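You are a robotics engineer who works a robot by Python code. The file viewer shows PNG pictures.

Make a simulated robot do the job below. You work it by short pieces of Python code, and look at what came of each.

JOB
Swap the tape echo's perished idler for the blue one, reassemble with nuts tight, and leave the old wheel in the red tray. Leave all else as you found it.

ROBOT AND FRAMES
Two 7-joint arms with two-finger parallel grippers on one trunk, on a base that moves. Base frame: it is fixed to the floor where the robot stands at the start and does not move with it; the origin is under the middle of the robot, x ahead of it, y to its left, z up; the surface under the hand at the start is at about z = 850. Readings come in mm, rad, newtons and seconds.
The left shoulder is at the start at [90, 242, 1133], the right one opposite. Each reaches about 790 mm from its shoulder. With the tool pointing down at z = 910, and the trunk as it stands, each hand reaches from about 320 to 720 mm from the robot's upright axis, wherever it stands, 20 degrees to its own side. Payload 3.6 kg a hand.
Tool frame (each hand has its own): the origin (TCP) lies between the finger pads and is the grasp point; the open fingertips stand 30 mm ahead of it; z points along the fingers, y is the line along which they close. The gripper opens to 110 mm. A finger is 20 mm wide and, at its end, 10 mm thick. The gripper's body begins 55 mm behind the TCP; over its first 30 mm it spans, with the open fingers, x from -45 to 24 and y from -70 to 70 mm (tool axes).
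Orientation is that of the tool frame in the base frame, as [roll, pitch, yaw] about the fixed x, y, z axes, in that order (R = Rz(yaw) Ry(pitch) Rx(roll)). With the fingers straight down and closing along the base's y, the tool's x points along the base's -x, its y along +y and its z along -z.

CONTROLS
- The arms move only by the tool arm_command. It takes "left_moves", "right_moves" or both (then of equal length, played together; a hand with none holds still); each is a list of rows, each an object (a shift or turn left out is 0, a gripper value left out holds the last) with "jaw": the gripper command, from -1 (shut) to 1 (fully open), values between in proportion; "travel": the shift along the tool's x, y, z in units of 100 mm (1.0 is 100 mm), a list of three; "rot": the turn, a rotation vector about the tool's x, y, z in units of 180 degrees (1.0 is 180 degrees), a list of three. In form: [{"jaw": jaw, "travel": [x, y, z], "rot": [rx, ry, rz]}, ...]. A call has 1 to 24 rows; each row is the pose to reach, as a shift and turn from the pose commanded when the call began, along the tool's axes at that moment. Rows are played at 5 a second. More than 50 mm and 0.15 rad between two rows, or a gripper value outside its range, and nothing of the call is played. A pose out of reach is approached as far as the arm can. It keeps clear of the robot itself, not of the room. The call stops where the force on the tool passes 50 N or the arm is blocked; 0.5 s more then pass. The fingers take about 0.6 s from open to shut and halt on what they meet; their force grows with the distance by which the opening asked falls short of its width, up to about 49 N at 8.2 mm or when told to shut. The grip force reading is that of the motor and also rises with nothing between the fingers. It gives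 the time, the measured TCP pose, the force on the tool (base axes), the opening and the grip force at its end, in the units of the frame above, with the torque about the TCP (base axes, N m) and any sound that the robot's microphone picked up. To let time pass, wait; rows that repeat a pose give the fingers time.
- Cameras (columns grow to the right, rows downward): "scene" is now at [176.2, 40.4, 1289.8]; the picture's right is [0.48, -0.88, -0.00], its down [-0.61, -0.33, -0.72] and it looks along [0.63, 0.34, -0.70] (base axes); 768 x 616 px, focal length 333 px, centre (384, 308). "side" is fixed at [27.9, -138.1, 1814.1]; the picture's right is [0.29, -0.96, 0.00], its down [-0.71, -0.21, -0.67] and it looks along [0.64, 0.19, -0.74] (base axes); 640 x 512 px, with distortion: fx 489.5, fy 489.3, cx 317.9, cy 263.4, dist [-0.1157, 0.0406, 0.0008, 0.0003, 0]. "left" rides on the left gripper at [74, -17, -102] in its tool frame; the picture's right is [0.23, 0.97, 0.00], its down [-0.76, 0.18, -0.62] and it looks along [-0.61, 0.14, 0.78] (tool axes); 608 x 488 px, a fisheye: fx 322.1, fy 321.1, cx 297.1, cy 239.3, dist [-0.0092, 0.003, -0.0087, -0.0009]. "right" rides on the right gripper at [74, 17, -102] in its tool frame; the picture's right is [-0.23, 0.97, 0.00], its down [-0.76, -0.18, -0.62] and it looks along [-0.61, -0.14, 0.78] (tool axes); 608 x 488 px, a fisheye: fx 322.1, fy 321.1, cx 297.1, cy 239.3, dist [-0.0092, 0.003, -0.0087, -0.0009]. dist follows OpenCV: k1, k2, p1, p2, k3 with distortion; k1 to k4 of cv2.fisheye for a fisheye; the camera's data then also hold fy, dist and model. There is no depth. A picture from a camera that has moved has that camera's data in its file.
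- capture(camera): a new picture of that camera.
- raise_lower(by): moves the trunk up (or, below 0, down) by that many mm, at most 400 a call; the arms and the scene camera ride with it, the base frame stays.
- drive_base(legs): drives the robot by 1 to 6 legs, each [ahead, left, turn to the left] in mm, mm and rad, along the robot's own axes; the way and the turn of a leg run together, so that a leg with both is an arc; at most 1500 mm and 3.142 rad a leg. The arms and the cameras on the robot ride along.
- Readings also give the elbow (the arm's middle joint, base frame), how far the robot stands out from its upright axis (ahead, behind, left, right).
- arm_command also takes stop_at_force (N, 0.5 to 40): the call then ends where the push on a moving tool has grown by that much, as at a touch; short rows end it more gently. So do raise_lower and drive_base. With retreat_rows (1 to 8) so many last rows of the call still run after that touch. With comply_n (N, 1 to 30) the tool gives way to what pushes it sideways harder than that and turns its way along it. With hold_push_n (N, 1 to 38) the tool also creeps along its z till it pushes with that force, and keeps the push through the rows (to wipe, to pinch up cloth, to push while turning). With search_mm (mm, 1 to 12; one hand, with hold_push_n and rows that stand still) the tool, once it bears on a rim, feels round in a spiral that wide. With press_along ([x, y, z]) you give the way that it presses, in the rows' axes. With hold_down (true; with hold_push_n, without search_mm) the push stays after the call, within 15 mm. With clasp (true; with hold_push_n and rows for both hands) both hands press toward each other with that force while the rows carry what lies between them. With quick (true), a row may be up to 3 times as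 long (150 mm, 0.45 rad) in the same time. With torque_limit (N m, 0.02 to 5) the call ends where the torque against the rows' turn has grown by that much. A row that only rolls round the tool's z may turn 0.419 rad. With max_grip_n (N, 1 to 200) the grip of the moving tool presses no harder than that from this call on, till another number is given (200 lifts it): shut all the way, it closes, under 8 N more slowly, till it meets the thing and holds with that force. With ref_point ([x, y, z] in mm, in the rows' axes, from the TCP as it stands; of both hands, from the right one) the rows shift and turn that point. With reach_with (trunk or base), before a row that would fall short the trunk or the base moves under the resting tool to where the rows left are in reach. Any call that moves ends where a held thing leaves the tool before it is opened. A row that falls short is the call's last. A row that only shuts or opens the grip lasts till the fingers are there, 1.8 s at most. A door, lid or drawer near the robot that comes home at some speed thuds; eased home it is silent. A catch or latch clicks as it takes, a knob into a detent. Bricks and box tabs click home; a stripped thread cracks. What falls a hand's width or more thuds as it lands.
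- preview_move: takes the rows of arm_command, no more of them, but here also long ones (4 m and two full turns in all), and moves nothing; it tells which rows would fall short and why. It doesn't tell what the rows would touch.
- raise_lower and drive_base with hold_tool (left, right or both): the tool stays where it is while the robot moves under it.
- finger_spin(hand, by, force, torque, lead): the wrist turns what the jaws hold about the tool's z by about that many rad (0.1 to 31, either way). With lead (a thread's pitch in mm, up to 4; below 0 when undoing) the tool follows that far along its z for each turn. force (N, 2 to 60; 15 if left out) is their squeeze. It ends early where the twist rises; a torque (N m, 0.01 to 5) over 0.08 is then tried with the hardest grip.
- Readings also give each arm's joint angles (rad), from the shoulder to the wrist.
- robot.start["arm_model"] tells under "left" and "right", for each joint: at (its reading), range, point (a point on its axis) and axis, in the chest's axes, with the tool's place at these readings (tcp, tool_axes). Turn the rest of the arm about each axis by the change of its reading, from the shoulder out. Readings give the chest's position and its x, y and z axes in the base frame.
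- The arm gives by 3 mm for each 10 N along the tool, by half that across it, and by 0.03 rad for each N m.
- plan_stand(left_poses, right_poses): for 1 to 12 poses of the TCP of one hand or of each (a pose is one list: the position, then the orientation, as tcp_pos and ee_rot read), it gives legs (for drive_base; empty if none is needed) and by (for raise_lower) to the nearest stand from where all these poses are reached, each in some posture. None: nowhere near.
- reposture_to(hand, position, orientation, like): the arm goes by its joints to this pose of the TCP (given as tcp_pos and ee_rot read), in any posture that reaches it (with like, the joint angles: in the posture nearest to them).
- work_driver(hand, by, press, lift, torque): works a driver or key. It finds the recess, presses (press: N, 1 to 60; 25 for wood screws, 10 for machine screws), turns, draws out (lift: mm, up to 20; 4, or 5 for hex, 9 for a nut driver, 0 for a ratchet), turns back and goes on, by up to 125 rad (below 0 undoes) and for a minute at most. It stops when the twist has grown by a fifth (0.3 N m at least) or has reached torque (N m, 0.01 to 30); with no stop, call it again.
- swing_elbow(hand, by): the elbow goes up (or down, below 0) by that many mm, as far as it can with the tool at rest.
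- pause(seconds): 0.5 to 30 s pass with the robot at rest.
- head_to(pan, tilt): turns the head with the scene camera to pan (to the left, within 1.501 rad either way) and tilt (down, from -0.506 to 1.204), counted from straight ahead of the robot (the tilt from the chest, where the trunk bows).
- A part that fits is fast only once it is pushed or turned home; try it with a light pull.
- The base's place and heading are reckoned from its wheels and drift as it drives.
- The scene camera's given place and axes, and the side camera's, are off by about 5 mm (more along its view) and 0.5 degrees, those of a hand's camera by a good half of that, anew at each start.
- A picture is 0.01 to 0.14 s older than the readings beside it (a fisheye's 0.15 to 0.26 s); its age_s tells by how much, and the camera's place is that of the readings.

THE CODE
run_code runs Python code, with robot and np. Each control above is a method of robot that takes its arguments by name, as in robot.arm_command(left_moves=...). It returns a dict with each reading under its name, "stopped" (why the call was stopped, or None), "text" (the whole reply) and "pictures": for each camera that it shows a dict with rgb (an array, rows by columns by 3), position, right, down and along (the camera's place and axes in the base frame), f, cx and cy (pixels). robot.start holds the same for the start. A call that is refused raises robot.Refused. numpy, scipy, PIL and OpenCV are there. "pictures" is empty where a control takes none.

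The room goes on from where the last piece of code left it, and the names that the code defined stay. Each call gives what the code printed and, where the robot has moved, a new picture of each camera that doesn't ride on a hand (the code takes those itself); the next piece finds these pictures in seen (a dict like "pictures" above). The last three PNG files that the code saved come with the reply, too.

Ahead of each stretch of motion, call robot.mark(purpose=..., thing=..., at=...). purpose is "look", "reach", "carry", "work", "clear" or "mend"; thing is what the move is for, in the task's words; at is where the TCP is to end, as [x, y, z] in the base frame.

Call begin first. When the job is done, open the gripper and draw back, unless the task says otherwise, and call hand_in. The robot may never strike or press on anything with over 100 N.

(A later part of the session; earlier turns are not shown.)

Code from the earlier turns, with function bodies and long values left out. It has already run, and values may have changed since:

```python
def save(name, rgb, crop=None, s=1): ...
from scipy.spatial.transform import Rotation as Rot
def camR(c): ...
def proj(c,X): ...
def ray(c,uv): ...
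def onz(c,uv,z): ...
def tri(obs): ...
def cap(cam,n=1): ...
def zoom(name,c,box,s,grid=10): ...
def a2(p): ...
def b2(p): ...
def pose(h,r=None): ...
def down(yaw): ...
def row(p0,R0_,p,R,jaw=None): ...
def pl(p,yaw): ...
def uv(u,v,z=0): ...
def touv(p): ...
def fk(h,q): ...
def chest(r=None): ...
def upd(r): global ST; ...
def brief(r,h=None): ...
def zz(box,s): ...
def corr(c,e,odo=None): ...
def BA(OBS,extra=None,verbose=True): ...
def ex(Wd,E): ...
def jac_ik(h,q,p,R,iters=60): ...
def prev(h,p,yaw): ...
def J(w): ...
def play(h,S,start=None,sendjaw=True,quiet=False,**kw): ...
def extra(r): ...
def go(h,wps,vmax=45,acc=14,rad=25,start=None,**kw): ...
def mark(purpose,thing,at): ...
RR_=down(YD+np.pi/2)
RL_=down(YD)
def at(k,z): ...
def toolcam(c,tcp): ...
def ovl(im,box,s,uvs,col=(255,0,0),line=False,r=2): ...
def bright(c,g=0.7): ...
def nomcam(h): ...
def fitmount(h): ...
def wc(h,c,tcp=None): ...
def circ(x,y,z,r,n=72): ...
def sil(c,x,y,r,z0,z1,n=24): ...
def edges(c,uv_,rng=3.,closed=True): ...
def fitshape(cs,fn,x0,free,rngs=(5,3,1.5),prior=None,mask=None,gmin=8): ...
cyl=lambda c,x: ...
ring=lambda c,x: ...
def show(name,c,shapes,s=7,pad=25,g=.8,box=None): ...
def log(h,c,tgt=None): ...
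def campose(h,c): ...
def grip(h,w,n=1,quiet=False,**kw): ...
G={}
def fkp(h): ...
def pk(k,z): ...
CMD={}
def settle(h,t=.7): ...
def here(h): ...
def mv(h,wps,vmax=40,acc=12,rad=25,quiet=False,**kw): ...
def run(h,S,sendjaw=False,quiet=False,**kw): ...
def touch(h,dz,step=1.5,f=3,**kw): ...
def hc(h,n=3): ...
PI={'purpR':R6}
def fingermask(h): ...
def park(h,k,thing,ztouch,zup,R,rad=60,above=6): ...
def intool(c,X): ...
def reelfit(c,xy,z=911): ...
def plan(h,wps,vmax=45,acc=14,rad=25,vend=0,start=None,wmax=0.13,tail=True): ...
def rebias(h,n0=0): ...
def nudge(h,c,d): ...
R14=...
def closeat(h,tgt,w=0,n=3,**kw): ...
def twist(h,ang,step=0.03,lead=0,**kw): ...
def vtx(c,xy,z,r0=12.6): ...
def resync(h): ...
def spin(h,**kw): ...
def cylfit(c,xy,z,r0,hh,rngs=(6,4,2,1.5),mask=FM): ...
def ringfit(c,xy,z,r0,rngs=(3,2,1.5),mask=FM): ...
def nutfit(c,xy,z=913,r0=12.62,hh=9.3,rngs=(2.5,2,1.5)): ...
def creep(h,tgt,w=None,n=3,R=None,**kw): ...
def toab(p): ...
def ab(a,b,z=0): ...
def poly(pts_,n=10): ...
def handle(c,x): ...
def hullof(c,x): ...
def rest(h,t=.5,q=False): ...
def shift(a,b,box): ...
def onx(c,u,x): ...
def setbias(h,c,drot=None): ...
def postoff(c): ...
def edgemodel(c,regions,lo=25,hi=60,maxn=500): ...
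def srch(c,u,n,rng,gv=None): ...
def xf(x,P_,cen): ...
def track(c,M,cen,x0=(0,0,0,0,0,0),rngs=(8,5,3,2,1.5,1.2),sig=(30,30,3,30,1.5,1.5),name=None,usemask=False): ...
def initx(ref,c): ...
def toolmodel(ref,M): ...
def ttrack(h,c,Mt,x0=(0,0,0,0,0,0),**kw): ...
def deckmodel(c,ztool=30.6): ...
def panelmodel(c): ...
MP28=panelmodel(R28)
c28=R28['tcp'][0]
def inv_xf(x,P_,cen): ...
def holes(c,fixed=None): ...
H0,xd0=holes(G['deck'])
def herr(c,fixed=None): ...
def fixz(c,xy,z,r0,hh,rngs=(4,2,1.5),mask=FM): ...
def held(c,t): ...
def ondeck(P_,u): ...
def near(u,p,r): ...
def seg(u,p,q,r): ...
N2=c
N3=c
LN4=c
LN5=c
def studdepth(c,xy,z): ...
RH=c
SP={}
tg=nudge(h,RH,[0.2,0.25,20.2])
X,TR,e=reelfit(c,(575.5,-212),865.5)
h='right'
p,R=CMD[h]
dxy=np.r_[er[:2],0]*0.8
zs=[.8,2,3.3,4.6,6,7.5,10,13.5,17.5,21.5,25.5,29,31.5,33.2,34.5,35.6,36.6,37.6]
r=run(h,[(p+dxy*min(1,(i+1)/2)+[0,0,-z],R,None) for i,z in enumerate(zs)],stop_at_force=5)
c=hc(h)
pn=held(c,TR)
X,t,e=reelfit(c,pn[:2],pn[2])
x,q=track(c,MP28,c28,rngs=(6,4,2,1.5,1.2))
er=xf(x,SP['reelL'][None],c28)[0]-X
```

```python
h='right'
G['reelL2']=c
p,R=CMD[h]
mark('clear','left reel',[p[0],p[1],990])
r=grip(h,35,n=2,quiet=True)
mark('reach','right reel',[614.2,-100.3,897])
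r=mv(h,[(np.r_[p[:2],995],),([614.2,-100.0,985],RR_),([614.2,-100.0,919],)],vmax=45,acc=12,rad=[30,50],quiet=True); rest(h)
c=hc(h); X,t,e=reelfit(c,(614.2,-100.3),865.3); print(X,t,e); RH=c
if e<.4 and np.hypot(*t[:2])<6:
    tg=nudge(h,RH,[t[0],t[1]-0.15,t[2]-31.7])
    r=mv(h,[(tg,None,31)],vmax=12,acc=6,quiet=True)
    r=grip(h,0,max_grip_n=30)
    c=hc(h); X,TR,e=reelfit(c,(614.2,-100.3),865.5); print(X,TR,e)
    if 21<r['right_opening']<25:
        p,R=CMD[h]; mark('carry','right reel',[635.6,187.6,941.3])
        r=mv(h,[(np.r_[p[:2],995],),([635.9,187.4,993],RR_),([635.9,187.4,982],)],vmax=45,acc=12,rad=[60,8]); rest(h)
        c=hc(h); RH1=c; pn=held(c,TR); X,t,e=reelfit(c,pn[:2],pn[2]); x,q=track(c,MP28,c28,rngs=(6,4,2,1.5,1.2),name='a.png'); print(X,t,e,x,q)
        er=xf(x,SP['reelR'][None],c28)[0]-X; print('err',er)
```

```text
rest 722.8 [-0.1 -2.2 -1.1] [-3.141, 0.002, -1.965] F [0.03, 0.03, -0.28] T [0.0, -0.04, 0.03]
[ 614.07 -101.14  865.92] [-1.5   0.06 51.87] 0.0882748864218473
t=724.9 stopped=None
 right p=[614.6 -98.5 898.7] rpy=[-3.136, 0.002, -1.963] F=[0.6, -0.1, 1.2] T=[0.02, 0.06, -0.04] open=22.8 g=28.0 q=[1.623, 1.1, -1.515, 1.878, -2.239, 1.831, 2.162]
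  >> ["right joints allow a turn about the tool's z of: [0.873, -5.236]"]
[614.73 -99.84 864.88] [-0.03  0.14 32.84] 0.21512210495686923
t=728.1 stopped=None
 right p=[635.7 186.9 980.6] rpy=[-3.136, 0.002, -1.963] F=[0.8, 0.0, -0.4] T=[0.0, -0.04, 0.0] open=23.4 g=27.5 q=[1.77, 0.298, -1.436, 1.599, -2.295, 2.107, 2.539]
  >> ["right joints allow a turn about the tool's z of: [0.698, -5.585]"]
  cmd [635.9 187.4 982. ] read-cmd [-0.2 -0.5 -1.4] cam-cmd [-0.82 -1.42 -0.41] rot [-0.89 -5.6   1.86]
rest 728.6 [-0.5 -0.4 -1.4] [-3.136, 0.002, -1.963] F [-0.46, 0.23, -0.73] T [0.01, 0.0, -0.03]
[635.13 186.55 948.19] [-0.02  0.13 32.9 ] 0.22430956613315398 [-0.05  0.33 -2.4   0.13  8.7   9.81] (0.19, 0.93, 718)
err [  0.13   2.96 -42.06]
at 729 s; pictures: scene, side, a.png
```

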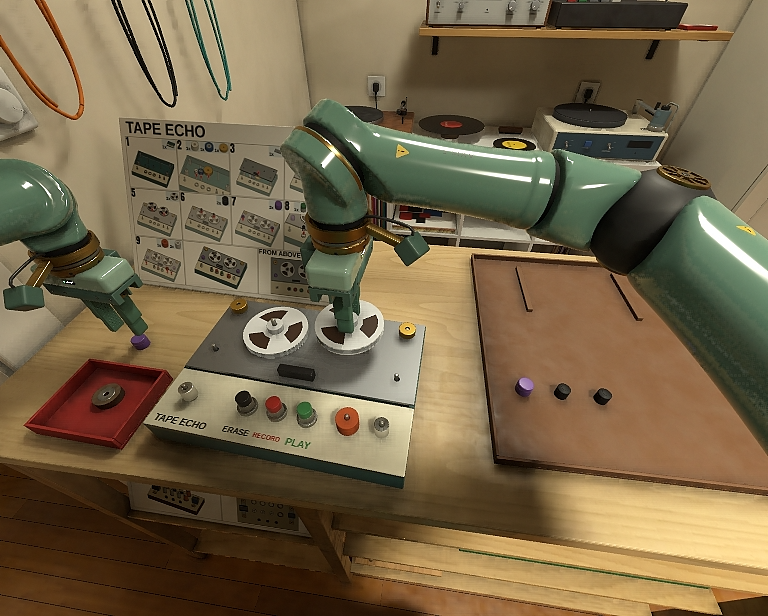

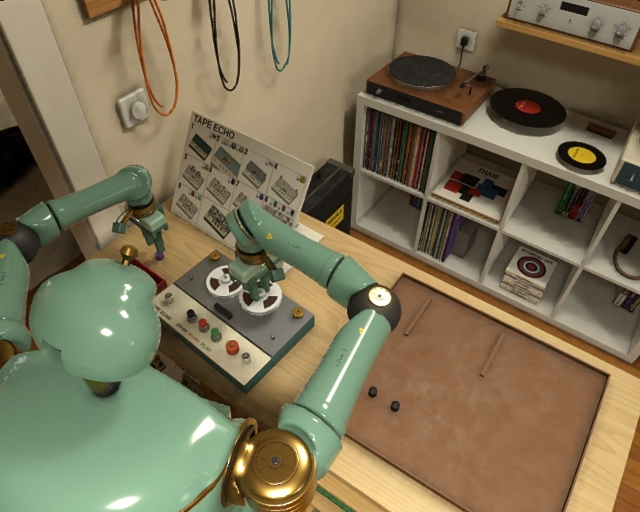

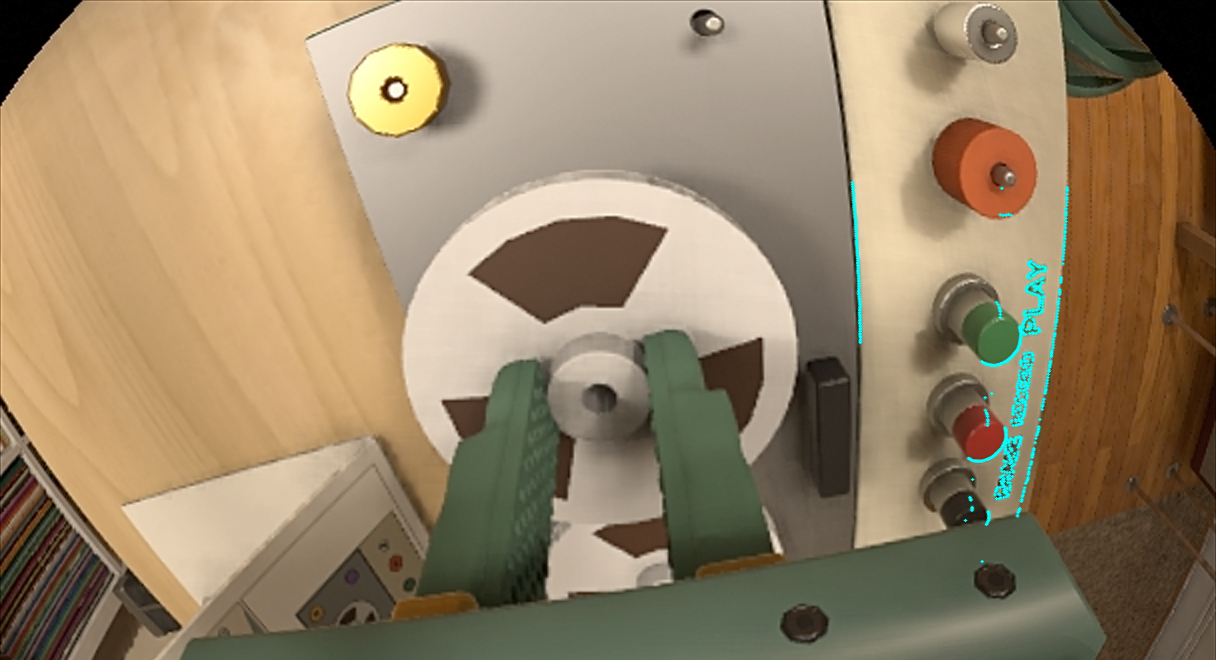

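```python
for nm,cc in (('now',RH1),('R14',R14),('G',G['reelR'])):
    pn=held(cc,[0,0,31.5]); X,t,e=reelfit(cc,pn[:2],pn[2])
    try: Xn,_,en=ringfit(cc,(639,101.1),912.5,12.62,rngs=(5,3,2,1.5))
    except Exception as ex: Xn,en=None,None
    x,q=track(cc,MP28,c28,rngs=(6,4,2,1.5,1.2))
    print(nm,cc['tcp'][0],'reel',X,'nut',Xn,en,'trk',x,xf(x,SP['reelR'][None],c28)[0])
save('a.png',np.hstack([bright(k,.9)['rgb'][:330] for k in (R14,G['reelR'])]),None,1.4)
print('stud tip now',onz(RH1,np.array([[198.2,44.7]]),911))
save('b.png',zoom(None,RH1,(160,0,380,80),7))
```

```text
now [635.06 186.5  981.09] reel [635.13 186.55 948.19] nut [640.7  101.18 904.97] 0.2004063903330341 trk [-0.05  0.33 -2.4   0.13  8.7   9.81] [635.26 189.51 906.13]
R14 [635.07 187.93 989.87] reel [634.96 187.95 958.79] nut [639.96 100.78 905.4 ] 0.25891181567084137 trk [-0.46 -0.18 -0.81 -5.54  9.52  6.57] [634.62 188.83 907.79]
G [636.23 187.48 940.78] reel [636.17 187.53 909.66] nut [641.3   99.53 905.18] 0.20817612098518307 trk [-0.15 -1.06 -0.18 -0.28 -0.08 -6.4 ] [636.17 187.53 909.66]
stud tip now [[638.6  102.59 911.  ]]
at 729 s; pictures: a.png, b.png
```

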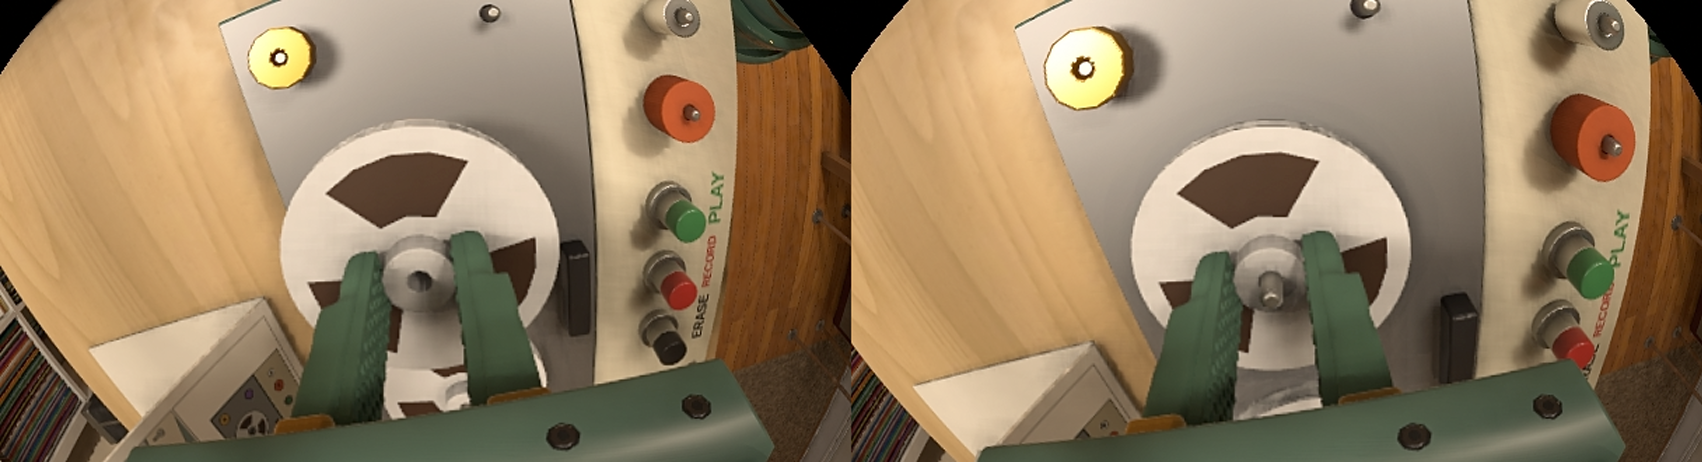

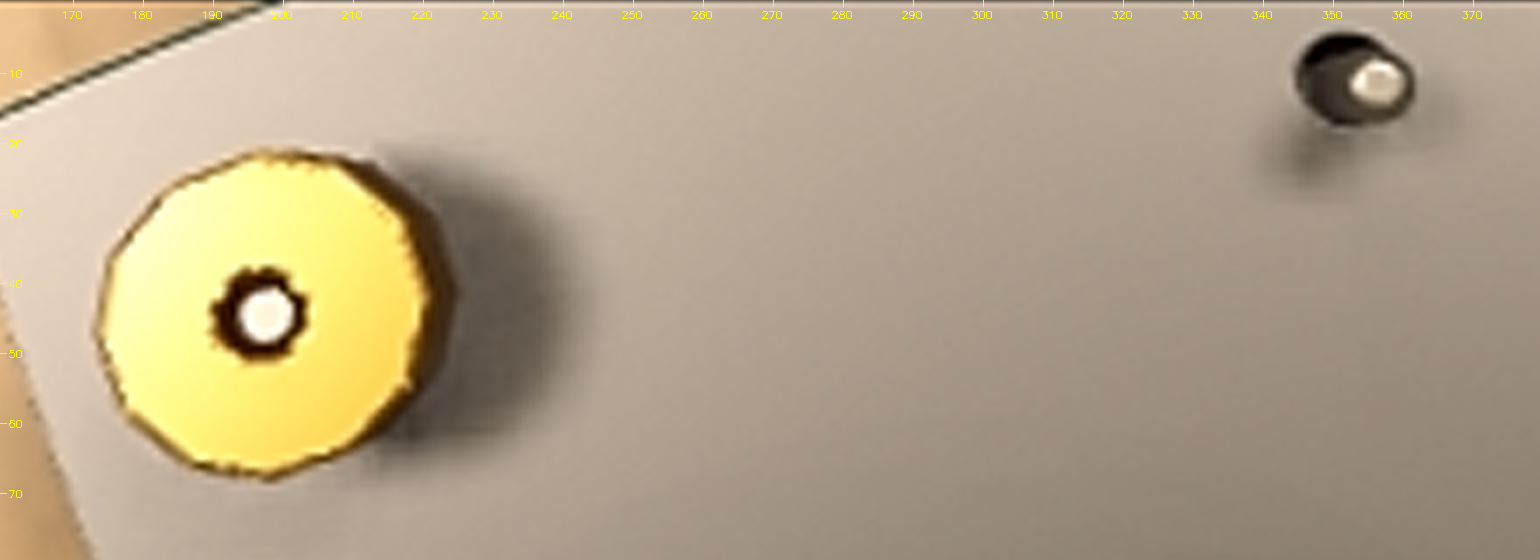

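```python
h='right'
def reelerr(c):
    pn=held(c,TR); X,t,e=reelfit(c,pn[:2],pn[2]); x,q=track(c,MP28,c28,rngs=(6,4,2,1.5,1.2)); e1=xf(x,SP['reelR'][None],c28)[0]-X
    Xn,_,en=ringfit(c,(640.7,101.1),905,12.62,rngs=(5,3,2,1.5)); e2=np.array([636.17,187.53,909.66])+(Xn-[641.3,99.53,905.18])-X
    print(X,e1,e2); return (e1+e2)/2,X
p,R=CMD[h]; dxy=np.array([0.3,2.5,0])
r=run(h,[(p+dxy*.6+[0,0,-1.2],R,None),(p+dxy+[0,0,-2.6],R,None)],quiet=True); rest(h,q=True)
c=hc(h); er,X=reelerr(c)
p,R=CMD[h]; dxy=np.r_[er[:2],0]*0.7
D=X[2]-909.8
zs=[.8,2,3.3,4.6,6,7.5,10,13.5,17.5,21.5,25.5,29]+[D-4.5,D-2.8,D-1.5,D-.4,D+.6,D+1.6,D+2.4]
r=run(h,[(p+dxy*min(1,(i+1)/2)+[0,0,-z],R,None) for i,z in enumerate(zs)],stop_at_force=5); rest(h)
c=hc(h); er,X=reelerr(c)
save('a.png',np.hstack([zoom(None,bright(k,.9),(140,20,460,300),2) for k in (c,G['reelR'])]))
```

```text
[636.55 187.41 945.38] [ -0.48   1.28 -38.85] [ -0.11   1.1  -35.43]
t=732.3 stopped=stopped in row 10 (right hand): the force on the tool changed by as much as was asked; the commanded pose now lies on the row's line, as far along as the tool got
 right p=[634.5 190.9 963.9] rpy=[-3.136, 0.0, -1.963] F=[-0.5, -4.4, 0.0] T=[-0.14, -0.02, -0.02] open=23.4 g=27.6 q=[1.737, 0.29, -1.449, 1.597, -2.314, 2.079, 2.559]
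  >> ["right joints allow a turn about the tool's z of: [0.698, -5.76]", "stopped in row 10 (right hand): the force on the tool changed by as much as was asked; the commanded pose now lies on the row's line, as far along as the tool got"]
  cmd [635.99 190.74 963.9 ] read-cmd [-1.49  0.16  0.  ] cam-cmd [-0.45 -2.1   0.09] rot [-2.5  -5.52  2.29]
rest 732.9 [-1.49  0.16  0.  ] [-3.135, 0.001, -1.963] F [0.08, -3.33, -0.94] T [-0.07, 0.01, 0.0]
[635.14 189.83 930.99] [ -0.09   0.22 -24.11] [  0.73  -0.27 -21.19]
at 733 s; pictures: scene, side, a.png
```

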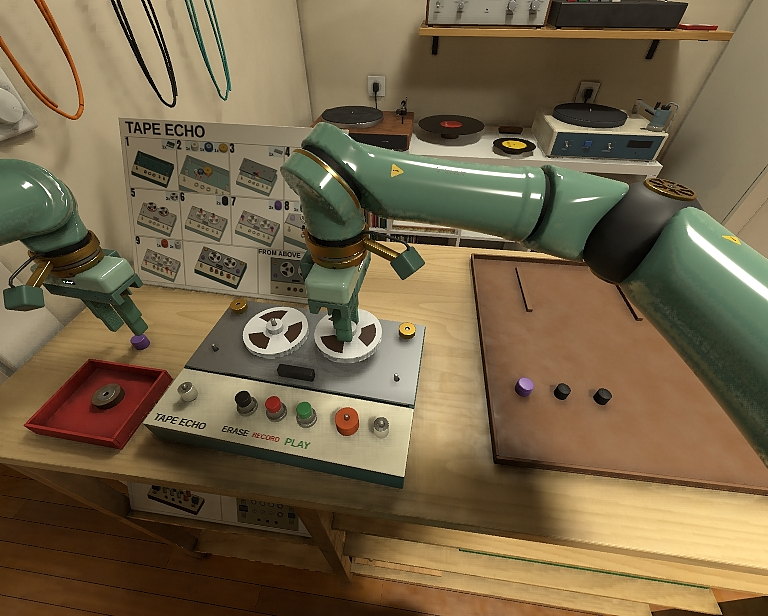

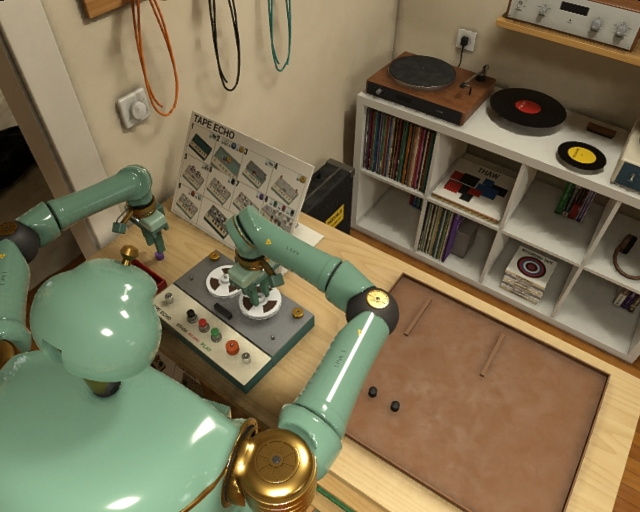

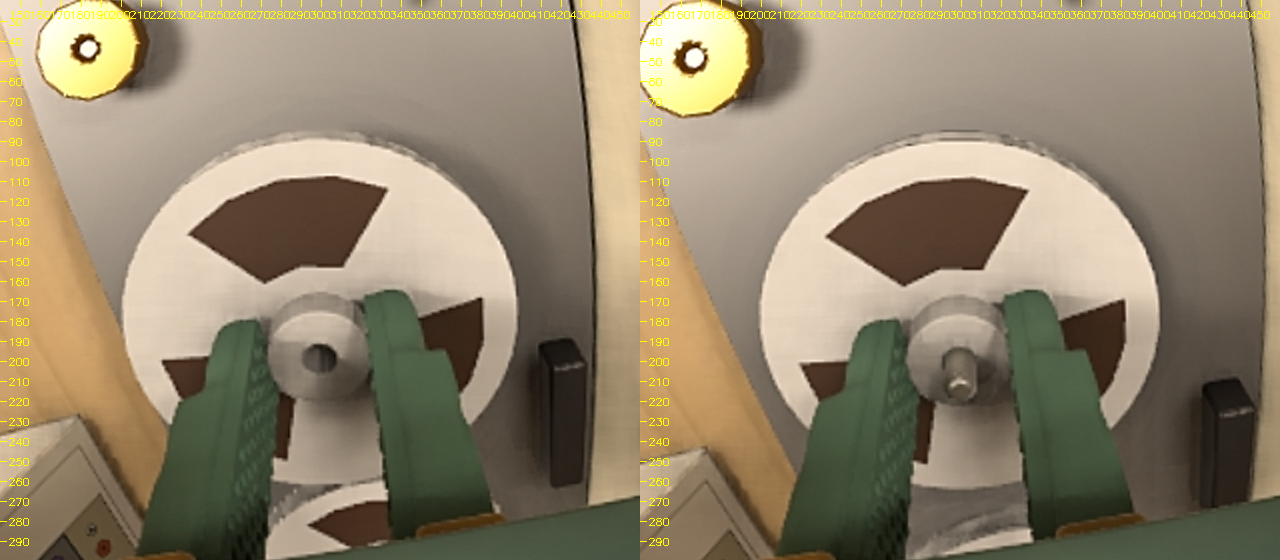

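```python
h='right'
p,R=CMD[h]; dxy=np.array([0.1,-1.2,0]); D=21.2
zs=[1.2,3.5,7,10.5,14,D-4.5,D-2.8,D-1.5,D-.4,D+.6,D+1.5,D+2.2]
r=run(h,[(p+dxy*min(1,(i+1)/2)+[0,0,-z],R,None) for i,z in enumerate(zs)],stop_at_force=7); rest(h)
c=hc(h); er,X=reelerr(c)
save('a.png',np.hstack([zoom(None,bright(k,.9),(140,20,460,300),3,0) for k in (c,G['reelR'])]))
for k in ('capL','capR'):
    Xc,tc,e=cylfit(PI[k],PI[k]['tcp'][0][:2],869.5,8.65,15.5,rngs=(3,2,1.5)); Xg,tg_,eg=cylfit(G[k],G[k]['tcp'][0][:2],936,8.65,15.5,rngs=(3,2,1.5)); print(k,Xc,tc,e,'|',Xg,tg_,eg)
```

```text
t=736.0 stopped=stopped in row 12 (right hand): the force on the tool changed by as much as was asked; the commanded pose now lies on the row's line, as far along as the tool got
 right p=[635.6 188.3 943.8] rpy=[-3.138, 0.002, -1.963] F=[-0.8, 0.3, -0.6] T=[-0.03, -0.02, 0.0] open=23.4 g=27.6 q=[1.695, 0.297, -1.457, 1.6, -2.332, 2.044, 2.573]
  >> ["right joints allow a turn about the tool's z of: [0.698, -5.76]", "stopped in row 12 (right hand): the force on the tool changed by as much as was asked; the commanded pose now lies on the row's line, as far along as the tool got"]
  cmd [636.09 189.54 943.8 ] read-cmd [-0.49 -1.24  0.  ] cam-cmd [-0.33 -2.66 -0.35] rot [-0.25 -3.82  2.43]
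rest 736.5 [-0.39 -1.04  0.2 ] [-3.137, 0.002, -1.963] F [0.17, 0.17, -0.38] T [-0.01, 0.0, 0.0]
[635.84 187.89 910.87] [-0.99  0.88 -5.05] [ 0.04  0.25 -0.31]
capL [ 499.89 -155.52  870.52] [-0.17  0.18 16.12] 0.11155259178519766 | [679.74 294.73 936.68] [-0.25  0.1  16.18] 0.13050448308253929
capR [ 519.08 -103.33  871.02] [-0.34  0.21 16.34] 0.1430193417050269 | [634.98 188.84 937.77] [-0.42  0.2  16.44] 0.19074463324575197
at 737 s; pictures: scene, side, a.png
```

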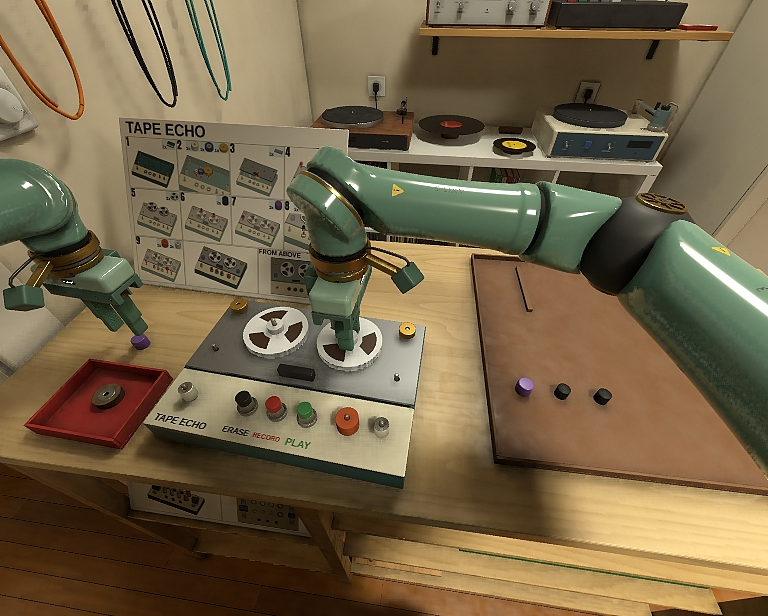

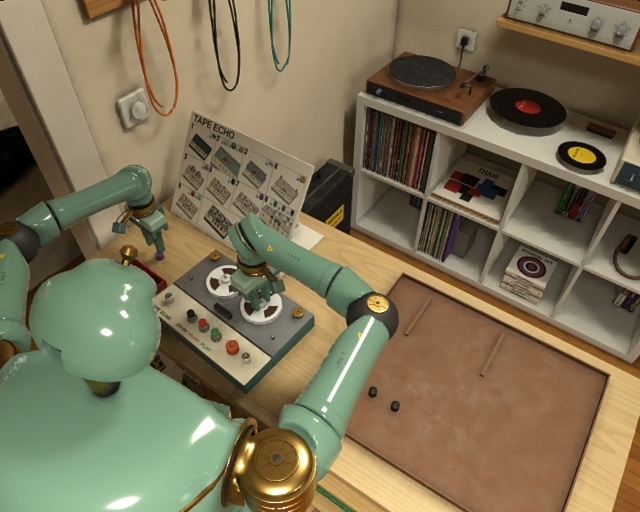

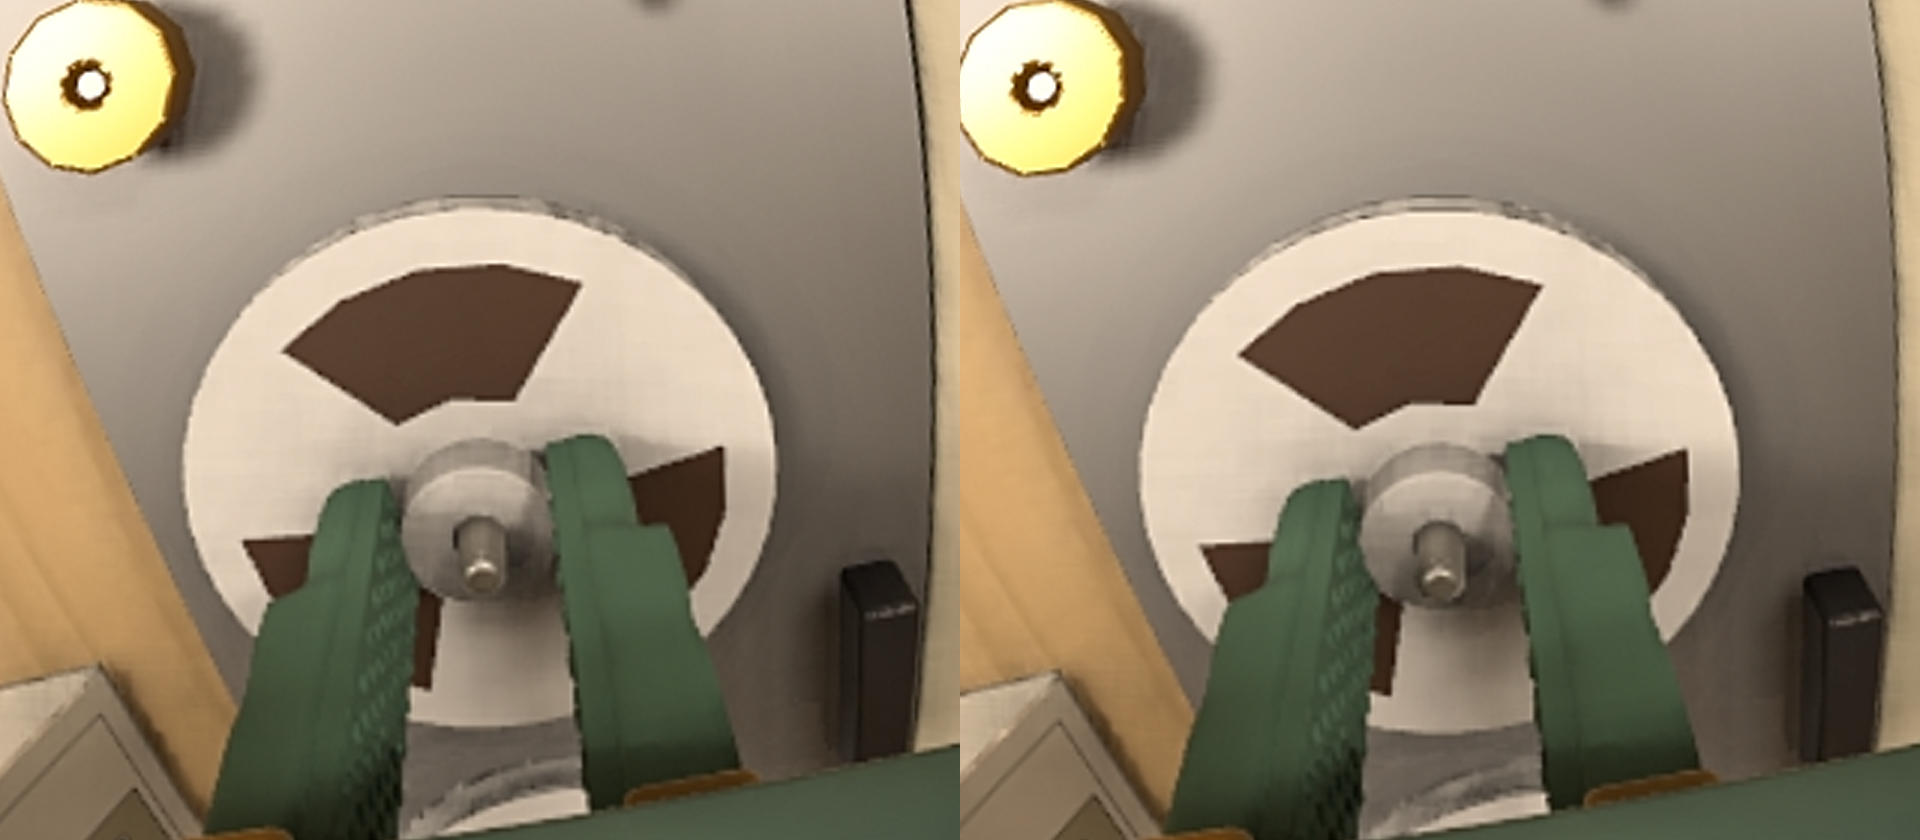

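```python
h='right'
G['reelR2']=c
def fetch(h,k,thing,xy,ztop,r0,hh,tz,wopen,zc=995,R=None,tx=0,ty=0.15):
    p,R0_=CMD[h]
    mark('reach',thing,[xy[0],xy[1],ztop+tz])
    r=mv(h,[(np.r_[p[:2],zc],),(np.r_[xy,zc-10],R,wopen),(np.r_[xy,ztop+tz+24],)],vmax=45,acc=12,rad=[30,50],quiet=True); rest(h,q=True)
    if r['stopped']: print(r['text']); return None
    c=hc(h); X,t,e=cylfit(c,xy,ztop,r0,hh,rngs=(5,3,2,1.5)); X2,t2,e2=fixz(c,X[:2],ztop,r0,hh,rngs=(3,2,1.5)); print('seen',X,t,e,'|',X2,t2,e2)
    show('a.png',c,[sil(c,X[0],X[1],r0,X[2]-hh,X[2])],s=6,pad=30)
    if not(e<.45 and np.hypot(*t2[:2])<6 and abs(X[2]-ztop)<3.5): return None
    t=(t+t2)/2
    tg=nudge(h,c,[t[0]-tx,t[1]-ty,t[2]-tz])
    r=mv(h,[(tg,None,2*r0+8)],vmax=12,acc=6,quiet=True)
    r=grip(h,0,max_grip_n=200); rest(h,q=True)
    c=hc(h); X,t,e=cylfit(c,X2[:2],ztop,r0,hh,rngs=(3,2,1.5)); print('held',X,t,e)
    return t if abs(r[h+'_opening']-2*r0)<2.5 else None
p,R=CMD[h]
mark('clear','right reel',[p[0],p[1],990])
r=grip(h,35,n=2,quiet=True)
TC_=fetch(h,'capL','left reel cap',np.array([499.9,-155.5]),870.5,8.65,15.5,16.2,32,R=RR_)
if TC_ is not None:
    p,R=CMD[h]; mark('carry','left reel cap',[679.7,295.3,953])
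    r=mv(h,[(np.r_[p[:2],1000],),([680.0,295.6,1003],RR_),([680.0,295.6,995],)],vmax=45,acc=12,rad=[60,8]); rest(h)
    c=hc(h); C1=c; pn=held(c,TC_); X,t,e=cylfit(c,pn[:2],pn[2],8.65,15.5,rngs=(2,1.5)); Xr,tr,er_=reelfit(c,(679.7,295.3),910); print('cap',X,t,e,'reel',Xr,tr,er_)
    show('b.png',c,[sil(c,X[0],X[1],8.65,X[2]-15.5,X[2]),sil(c,Xr[0],Xr[1],3.3,Xr[2]+9,Xr[2]+21.5)],s=9,pad=22)
```

```text
seen [ 499.91 -155.5   872.1 ] [-1.8  -0.88 37.4 ] 0.17068335949447422 | [ 500.4  -154.83  870.5 ] [-2.6  -1.07 39.  ] 0.21177154322020358
t=743.8 stopped=None
 right p=[ 502.6 -154.7  887.1] rpy=[-3.141, 0.004, -1.964] F=[0.1, 0.5, 0.0] T=[0.02, 0.02, 0.0] open=16.8 g=49.1 q=[1.517, 1.506, -1.499, 2.234, -2.222, 1.723, 2.169]
  >> ["right joints allow a turn about the tool's z of: [0.698, -5.061]"]
held [ 501.6  -155.75  870.81] [ 0.48  0.18 15.78] 0.10664330203565037
t=748.3 stopped=None
 right p=[677.5 295.8 993.8] rpy=[-3.141, 0.002, -1.962] F=[-0.2, 0.1, -0.8] T=[0.02, -0.04, -0.01] open=16.8 g=49.1 q=[1.822, -0.117, -1.45, 1.012, -2.3, 2.089, 2.382]
  >> ["right joints allow a turn about the tool's z of: [0.873, -5.411]"]
  cmd [680.  295.6 995. ] read-cmd [-2.5  0.2 -1.2] cam-cmd [-3.49 -1.06 -2.27] rot [ 0.39 -2.38  2.44]
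rest 748.8 [-2.3  0.  -1.2] [-3.141, 0.002, -1.962] F [0.04, 0.09, 0.06] T [-0.02, -0.03, -0.01]
cap [676.96 294.65 977.42] [ 0.45  0.1  15.89] 0.17354120142659185 reel [679.76 295.32 911.09] [-1.14 -2.14 82.22] 0.11679447210871717
at 749 s; pictures: scene, side, a.png, b.png
```

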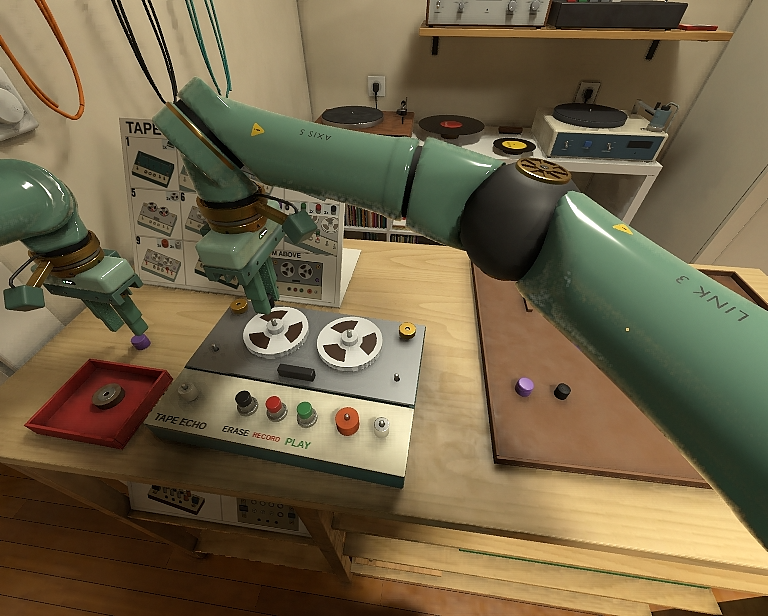

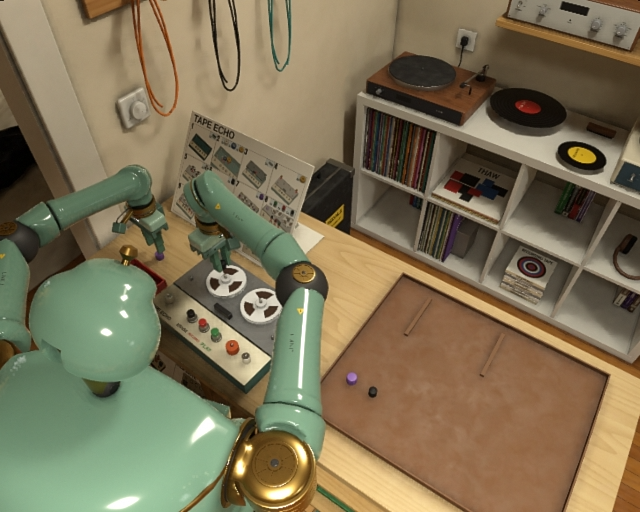

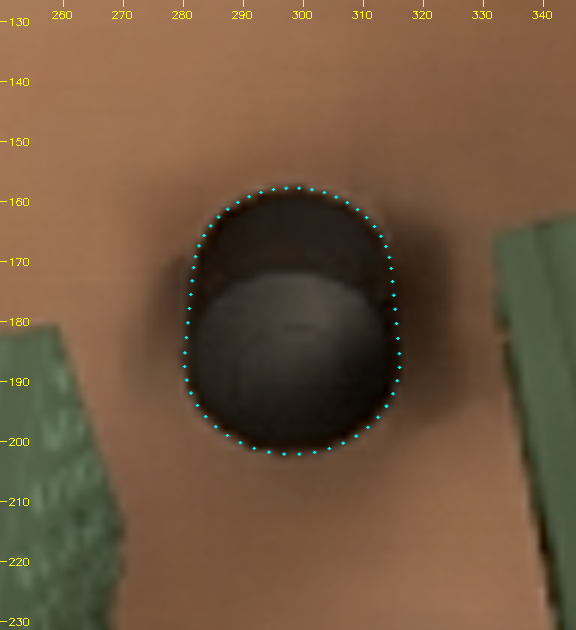

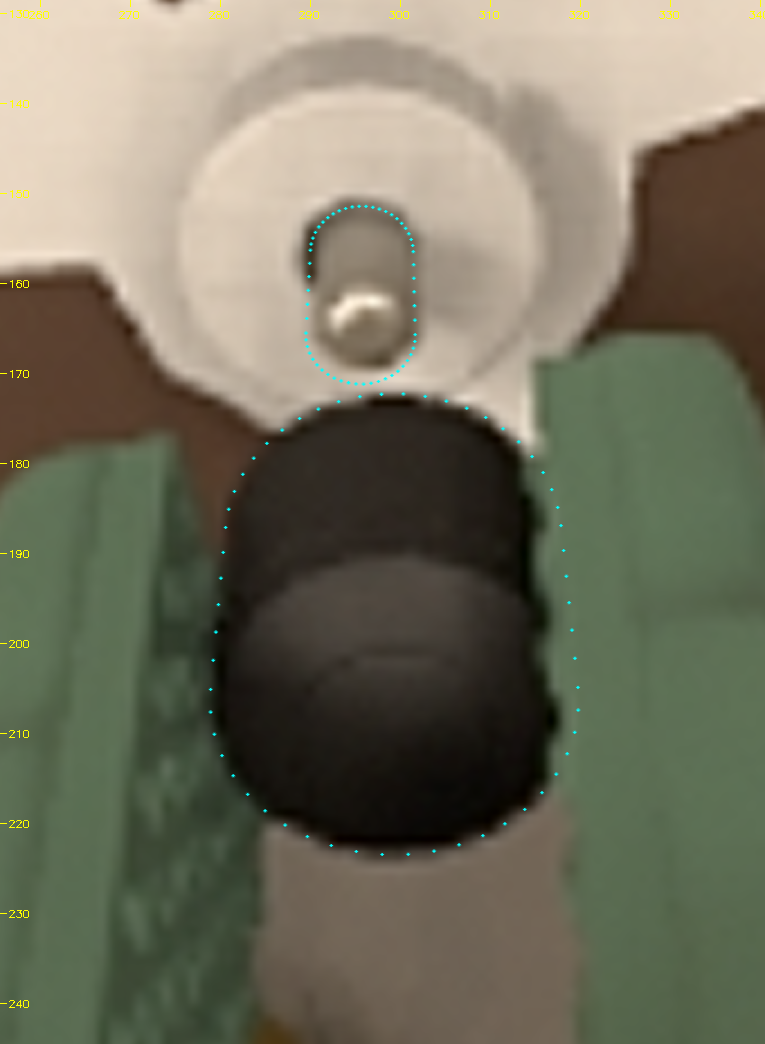

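```python
h='right'
def caperr(c,xy,t0):
    pn=held(c,t0); X,t,e=cylfit(c,pn[:2],pn[2],8.65,15.5,rngs=(2,1.5)); Xr,tr,er_=reelfit(c,xy,910.5); print('cap',X,t,round(e,2),'reel',Xr,round(er_,2),'d',Xr-X); return Xr-X
for k,xy in (('capL',(679.7,295.3)),('capR',(635.3,187.6))): caperr(G[k],xy,[-.3,.15,16.3])
d=caperr(C1,(679.7,295.3),TC_)
tg=CMD[h][0]+[d[0],d[1],d[2]+39.5]
r=mv(h,[(tg+[0,0,10],),(tg,)],vmax=12,acc=6,rad=4,quiet=True); rest(h)
c=hc(h); C2=c; d=caperr(c,(679.7,295.3),TC_)
save('a.png',zoom(None,bright(c,.9),(250,130,350,240),7))
```

```text
cap [679.74 294.73 936.68] [-0.25  0.1  16.18] 0.13 reel [679.92 295.17 909.96] 0.09 d [  0.18   0.44 -26.72]
cap [634.98 188.84 937.77] [-0.42  0.2  16.44] 0.19 reel [635.12 189.21 911.3 ] 0.14 d [  0.14   0.37 -26.47]
cap [676.96 294.65 977.42] [ 0.45  0.1  15.89] 0.17 reel [679.76 295.32 911.09] 0.12 d [  2.8    0.68 -66.32]
rest 750.6 [-1.9   0.32  1.22] [-3.141, 0.002, -1.962] F [-0.06, -0.23, -0.02] T [-0.01, -0.02, 0.02]
cap [681.41 295.68 952.71] [ 0.38  0.13 16.  ] 0.17 reel [679.69 295.29 911.23] 0.11 d [ -1.72  -0.39 -41.47]
at 751 s; pictures: scene, side, a.png
```

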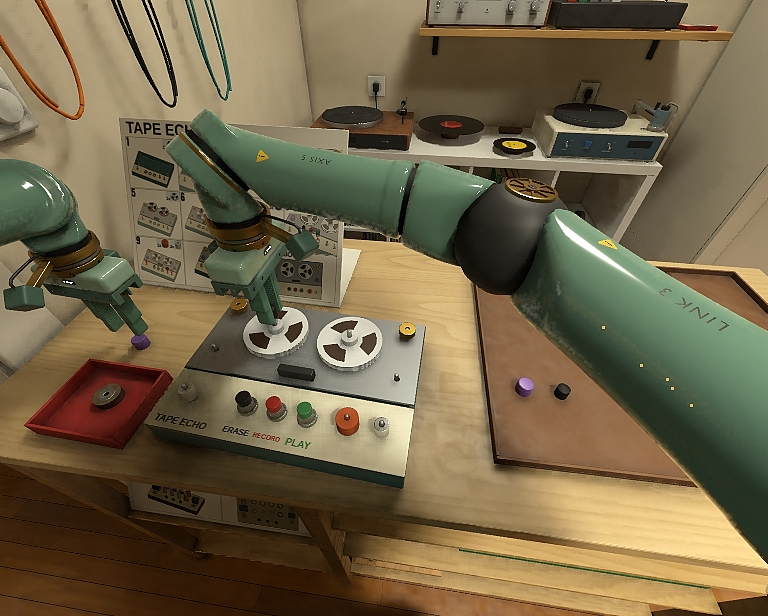

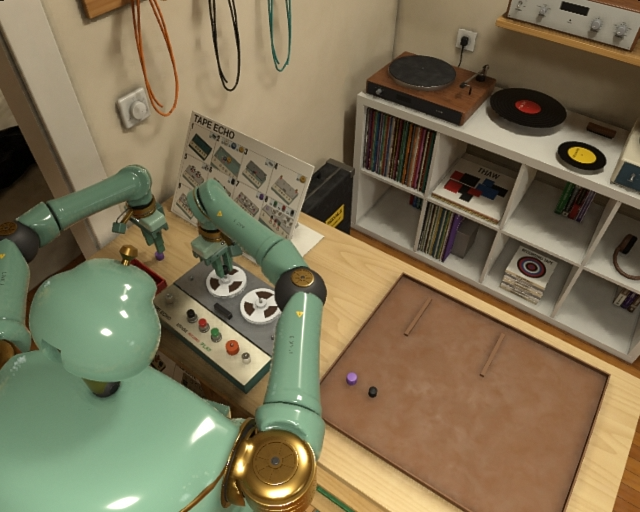

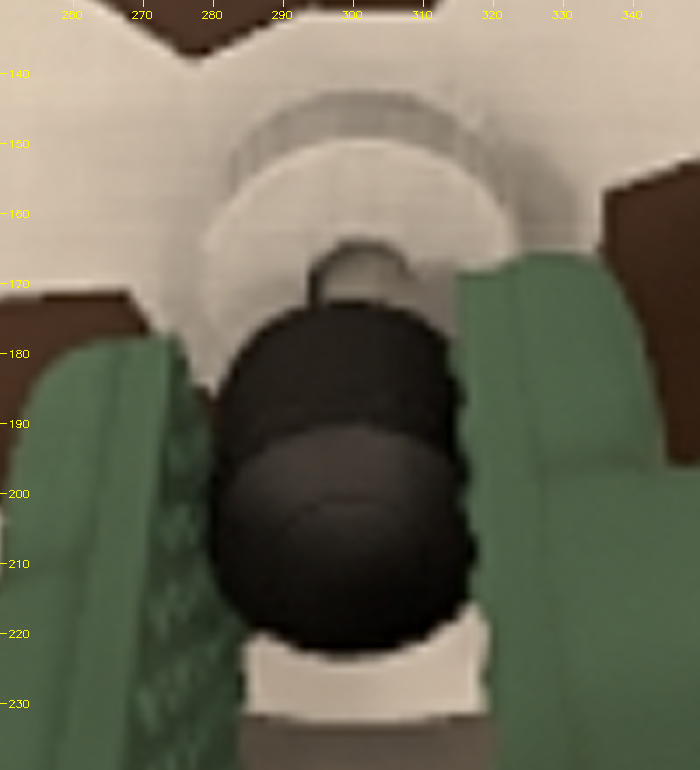

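```python
h='right'
p,R=CMD[h]; dxy=np.array([-1.6,-0.65,0])
r=run(h,[(p+dxy*.6+[0,0,-1.3],R,None),(p+dxy+[0,0,-2.8],R,None)],quiet=True); rest(h,q=True)
c=hc(h); d=caperr(c,(679.7,295.3),TC_); er=d-[0.16,0.4,-26.6]; print(er)
if np.hypot(*er[:2])<1.6:
    mark('work','left reel cap',[679.7,295.3,953])
    p,R=CMD[h]; dxy=np.r_[er[:2],0]*0.7; D=-er[2]
    zs=np.r_[np.arange(.8,D-2,1.3),D-1.5,D-.5,D+.5,D+1.5]
    r=run(h,[(p+dxy*min(1,(i+1)/2)+[0,0,-z],R,None) for i,z in enumerate(zs)],stop_at_force=8); rest(h)
    c=hc(h); d=caperr(c,(679.7,295.3),TC_)
save('a.png',np.hstack([zoom(None,bright(k,.9),(250,130,350,240),7) for k in (c,G['capL'])]))
```

```text
cap [679.63 294.87 950.29] [ 0.66  0.22 15.6 ] 0.15 reel [679.92 295.43 911.11] 0.17 d [  0.29   0.56 -39.18]
[  0.13   0.16 -12.58]
t=754.3 stopped=None
 right p=[679.5 296.2 952.9] rpy=[3.141, 0.004, -1.962] F=[1.0, 3.7, 4.4] T=[0.08, -0.02, -0.02] open=16.8 g=49.3 q=[1.74, -0.113, -1.464, 1.019, -2.325, 2.016, 2.419]
  >> ["right joints allow a turn about the tool's z of: [0.698, -5.411]", 'heard: snap']
  cmd [681.29 295.73 951.29] read-cmd [-1.79  0.47  1.61] cam-cmd [-0.9  -1.02  0.68] rot [3.01 0.14 0.21]
rest 754.8 [-1.79  0.47  1.51] [3.141, 0.007, -1.963] F [0.29, 3.95, 2.75] T [0.12, 0.05, -0.01]
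cap [679.69 295.31 936.35] [ 0.32  0.14 16.04] 0.15 reel [680.19 295.43 910.31] 0.14 d [  0.5    0.12 -26.04]
at 755 s; pictures: scene, side, a.png
```

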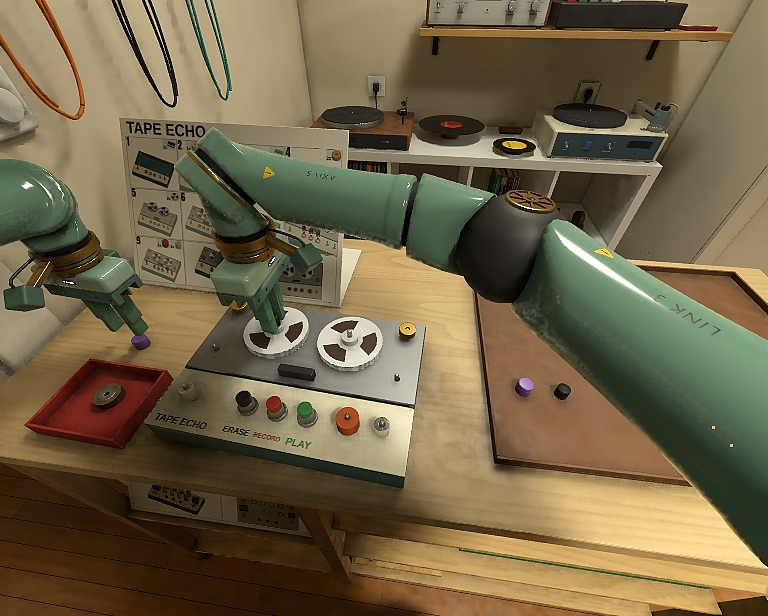

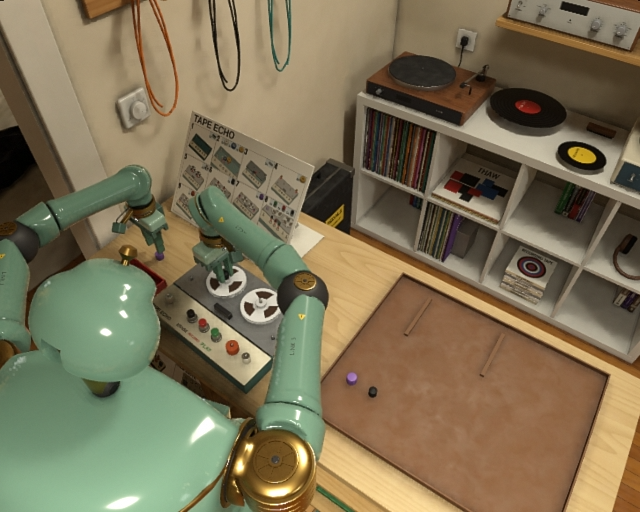

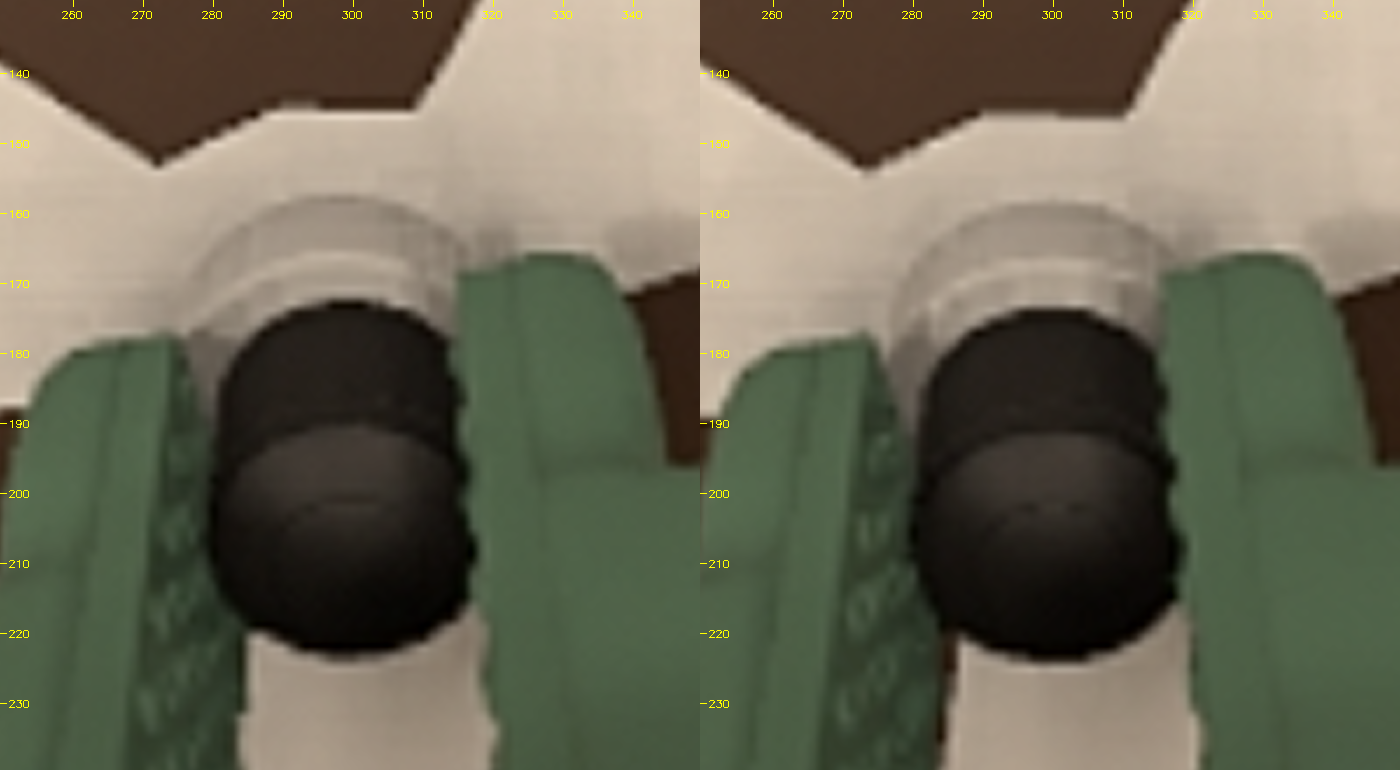

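```python
h='right'
def pulltest(h,dz=1.9,f=6,dxy=(0,0)):
    p,R=CMD[h]; z0=pose(h)[0][2]
    r=run(h,[(p+[dxy[0]*k,dxy[1]*k,dz*k],R,None) for k in (.35,.7,1,1,1,1)],quiet=True,stop_at_force=f); extra(r)
    print('pull: stopped',r['stopped'],'rose',pose(h)[0][2]-z0,'F',r[h+'_ft_force'],r.get(h+'_mean force'))
    return r
r=pulltest(h,1.8,7,(0,0.5))
c=hc(h); d=caperr(c,(679.7,295.3),TC_); print(r['text'][-400:])
```

```text
>> ["right joints allow a turn about the tool's z of: [0.698, -5.411]"]
pull: stopped None rose 0.0 F [2.7, 2.2, -0.3] [1.69, 2.8, -0.16]
cap [679.57 295.18 936.58] [ 0.45  0.15 15.82] 0.11 reel [680.15 295.39 910.37] 0.15 d [  0.58   0.21 -26.21]
16, 2.421]
right_elbow: [532.1, 48.8, 1122.7]
right joints allow a turn about the tool's z of: [0.698, -5.411]
trunk travel left (down, up): [-247.0, 516.0]
robot x, y, heading: [134.4, 225.9, -0.002]
stands out: [673.0, 301.0, 487.0, 300.0]
chest position: [203.8, 226.4, 1133.7]
chest axes: [[0.9798, -0.0025, -0.1999], [0.0024, 1.0, -0.0005], [0.1999, 0.0, 0.9798]]
head pan, tilt: [-0.202, 0.782]
at 756 s; pictures: scene, side
```

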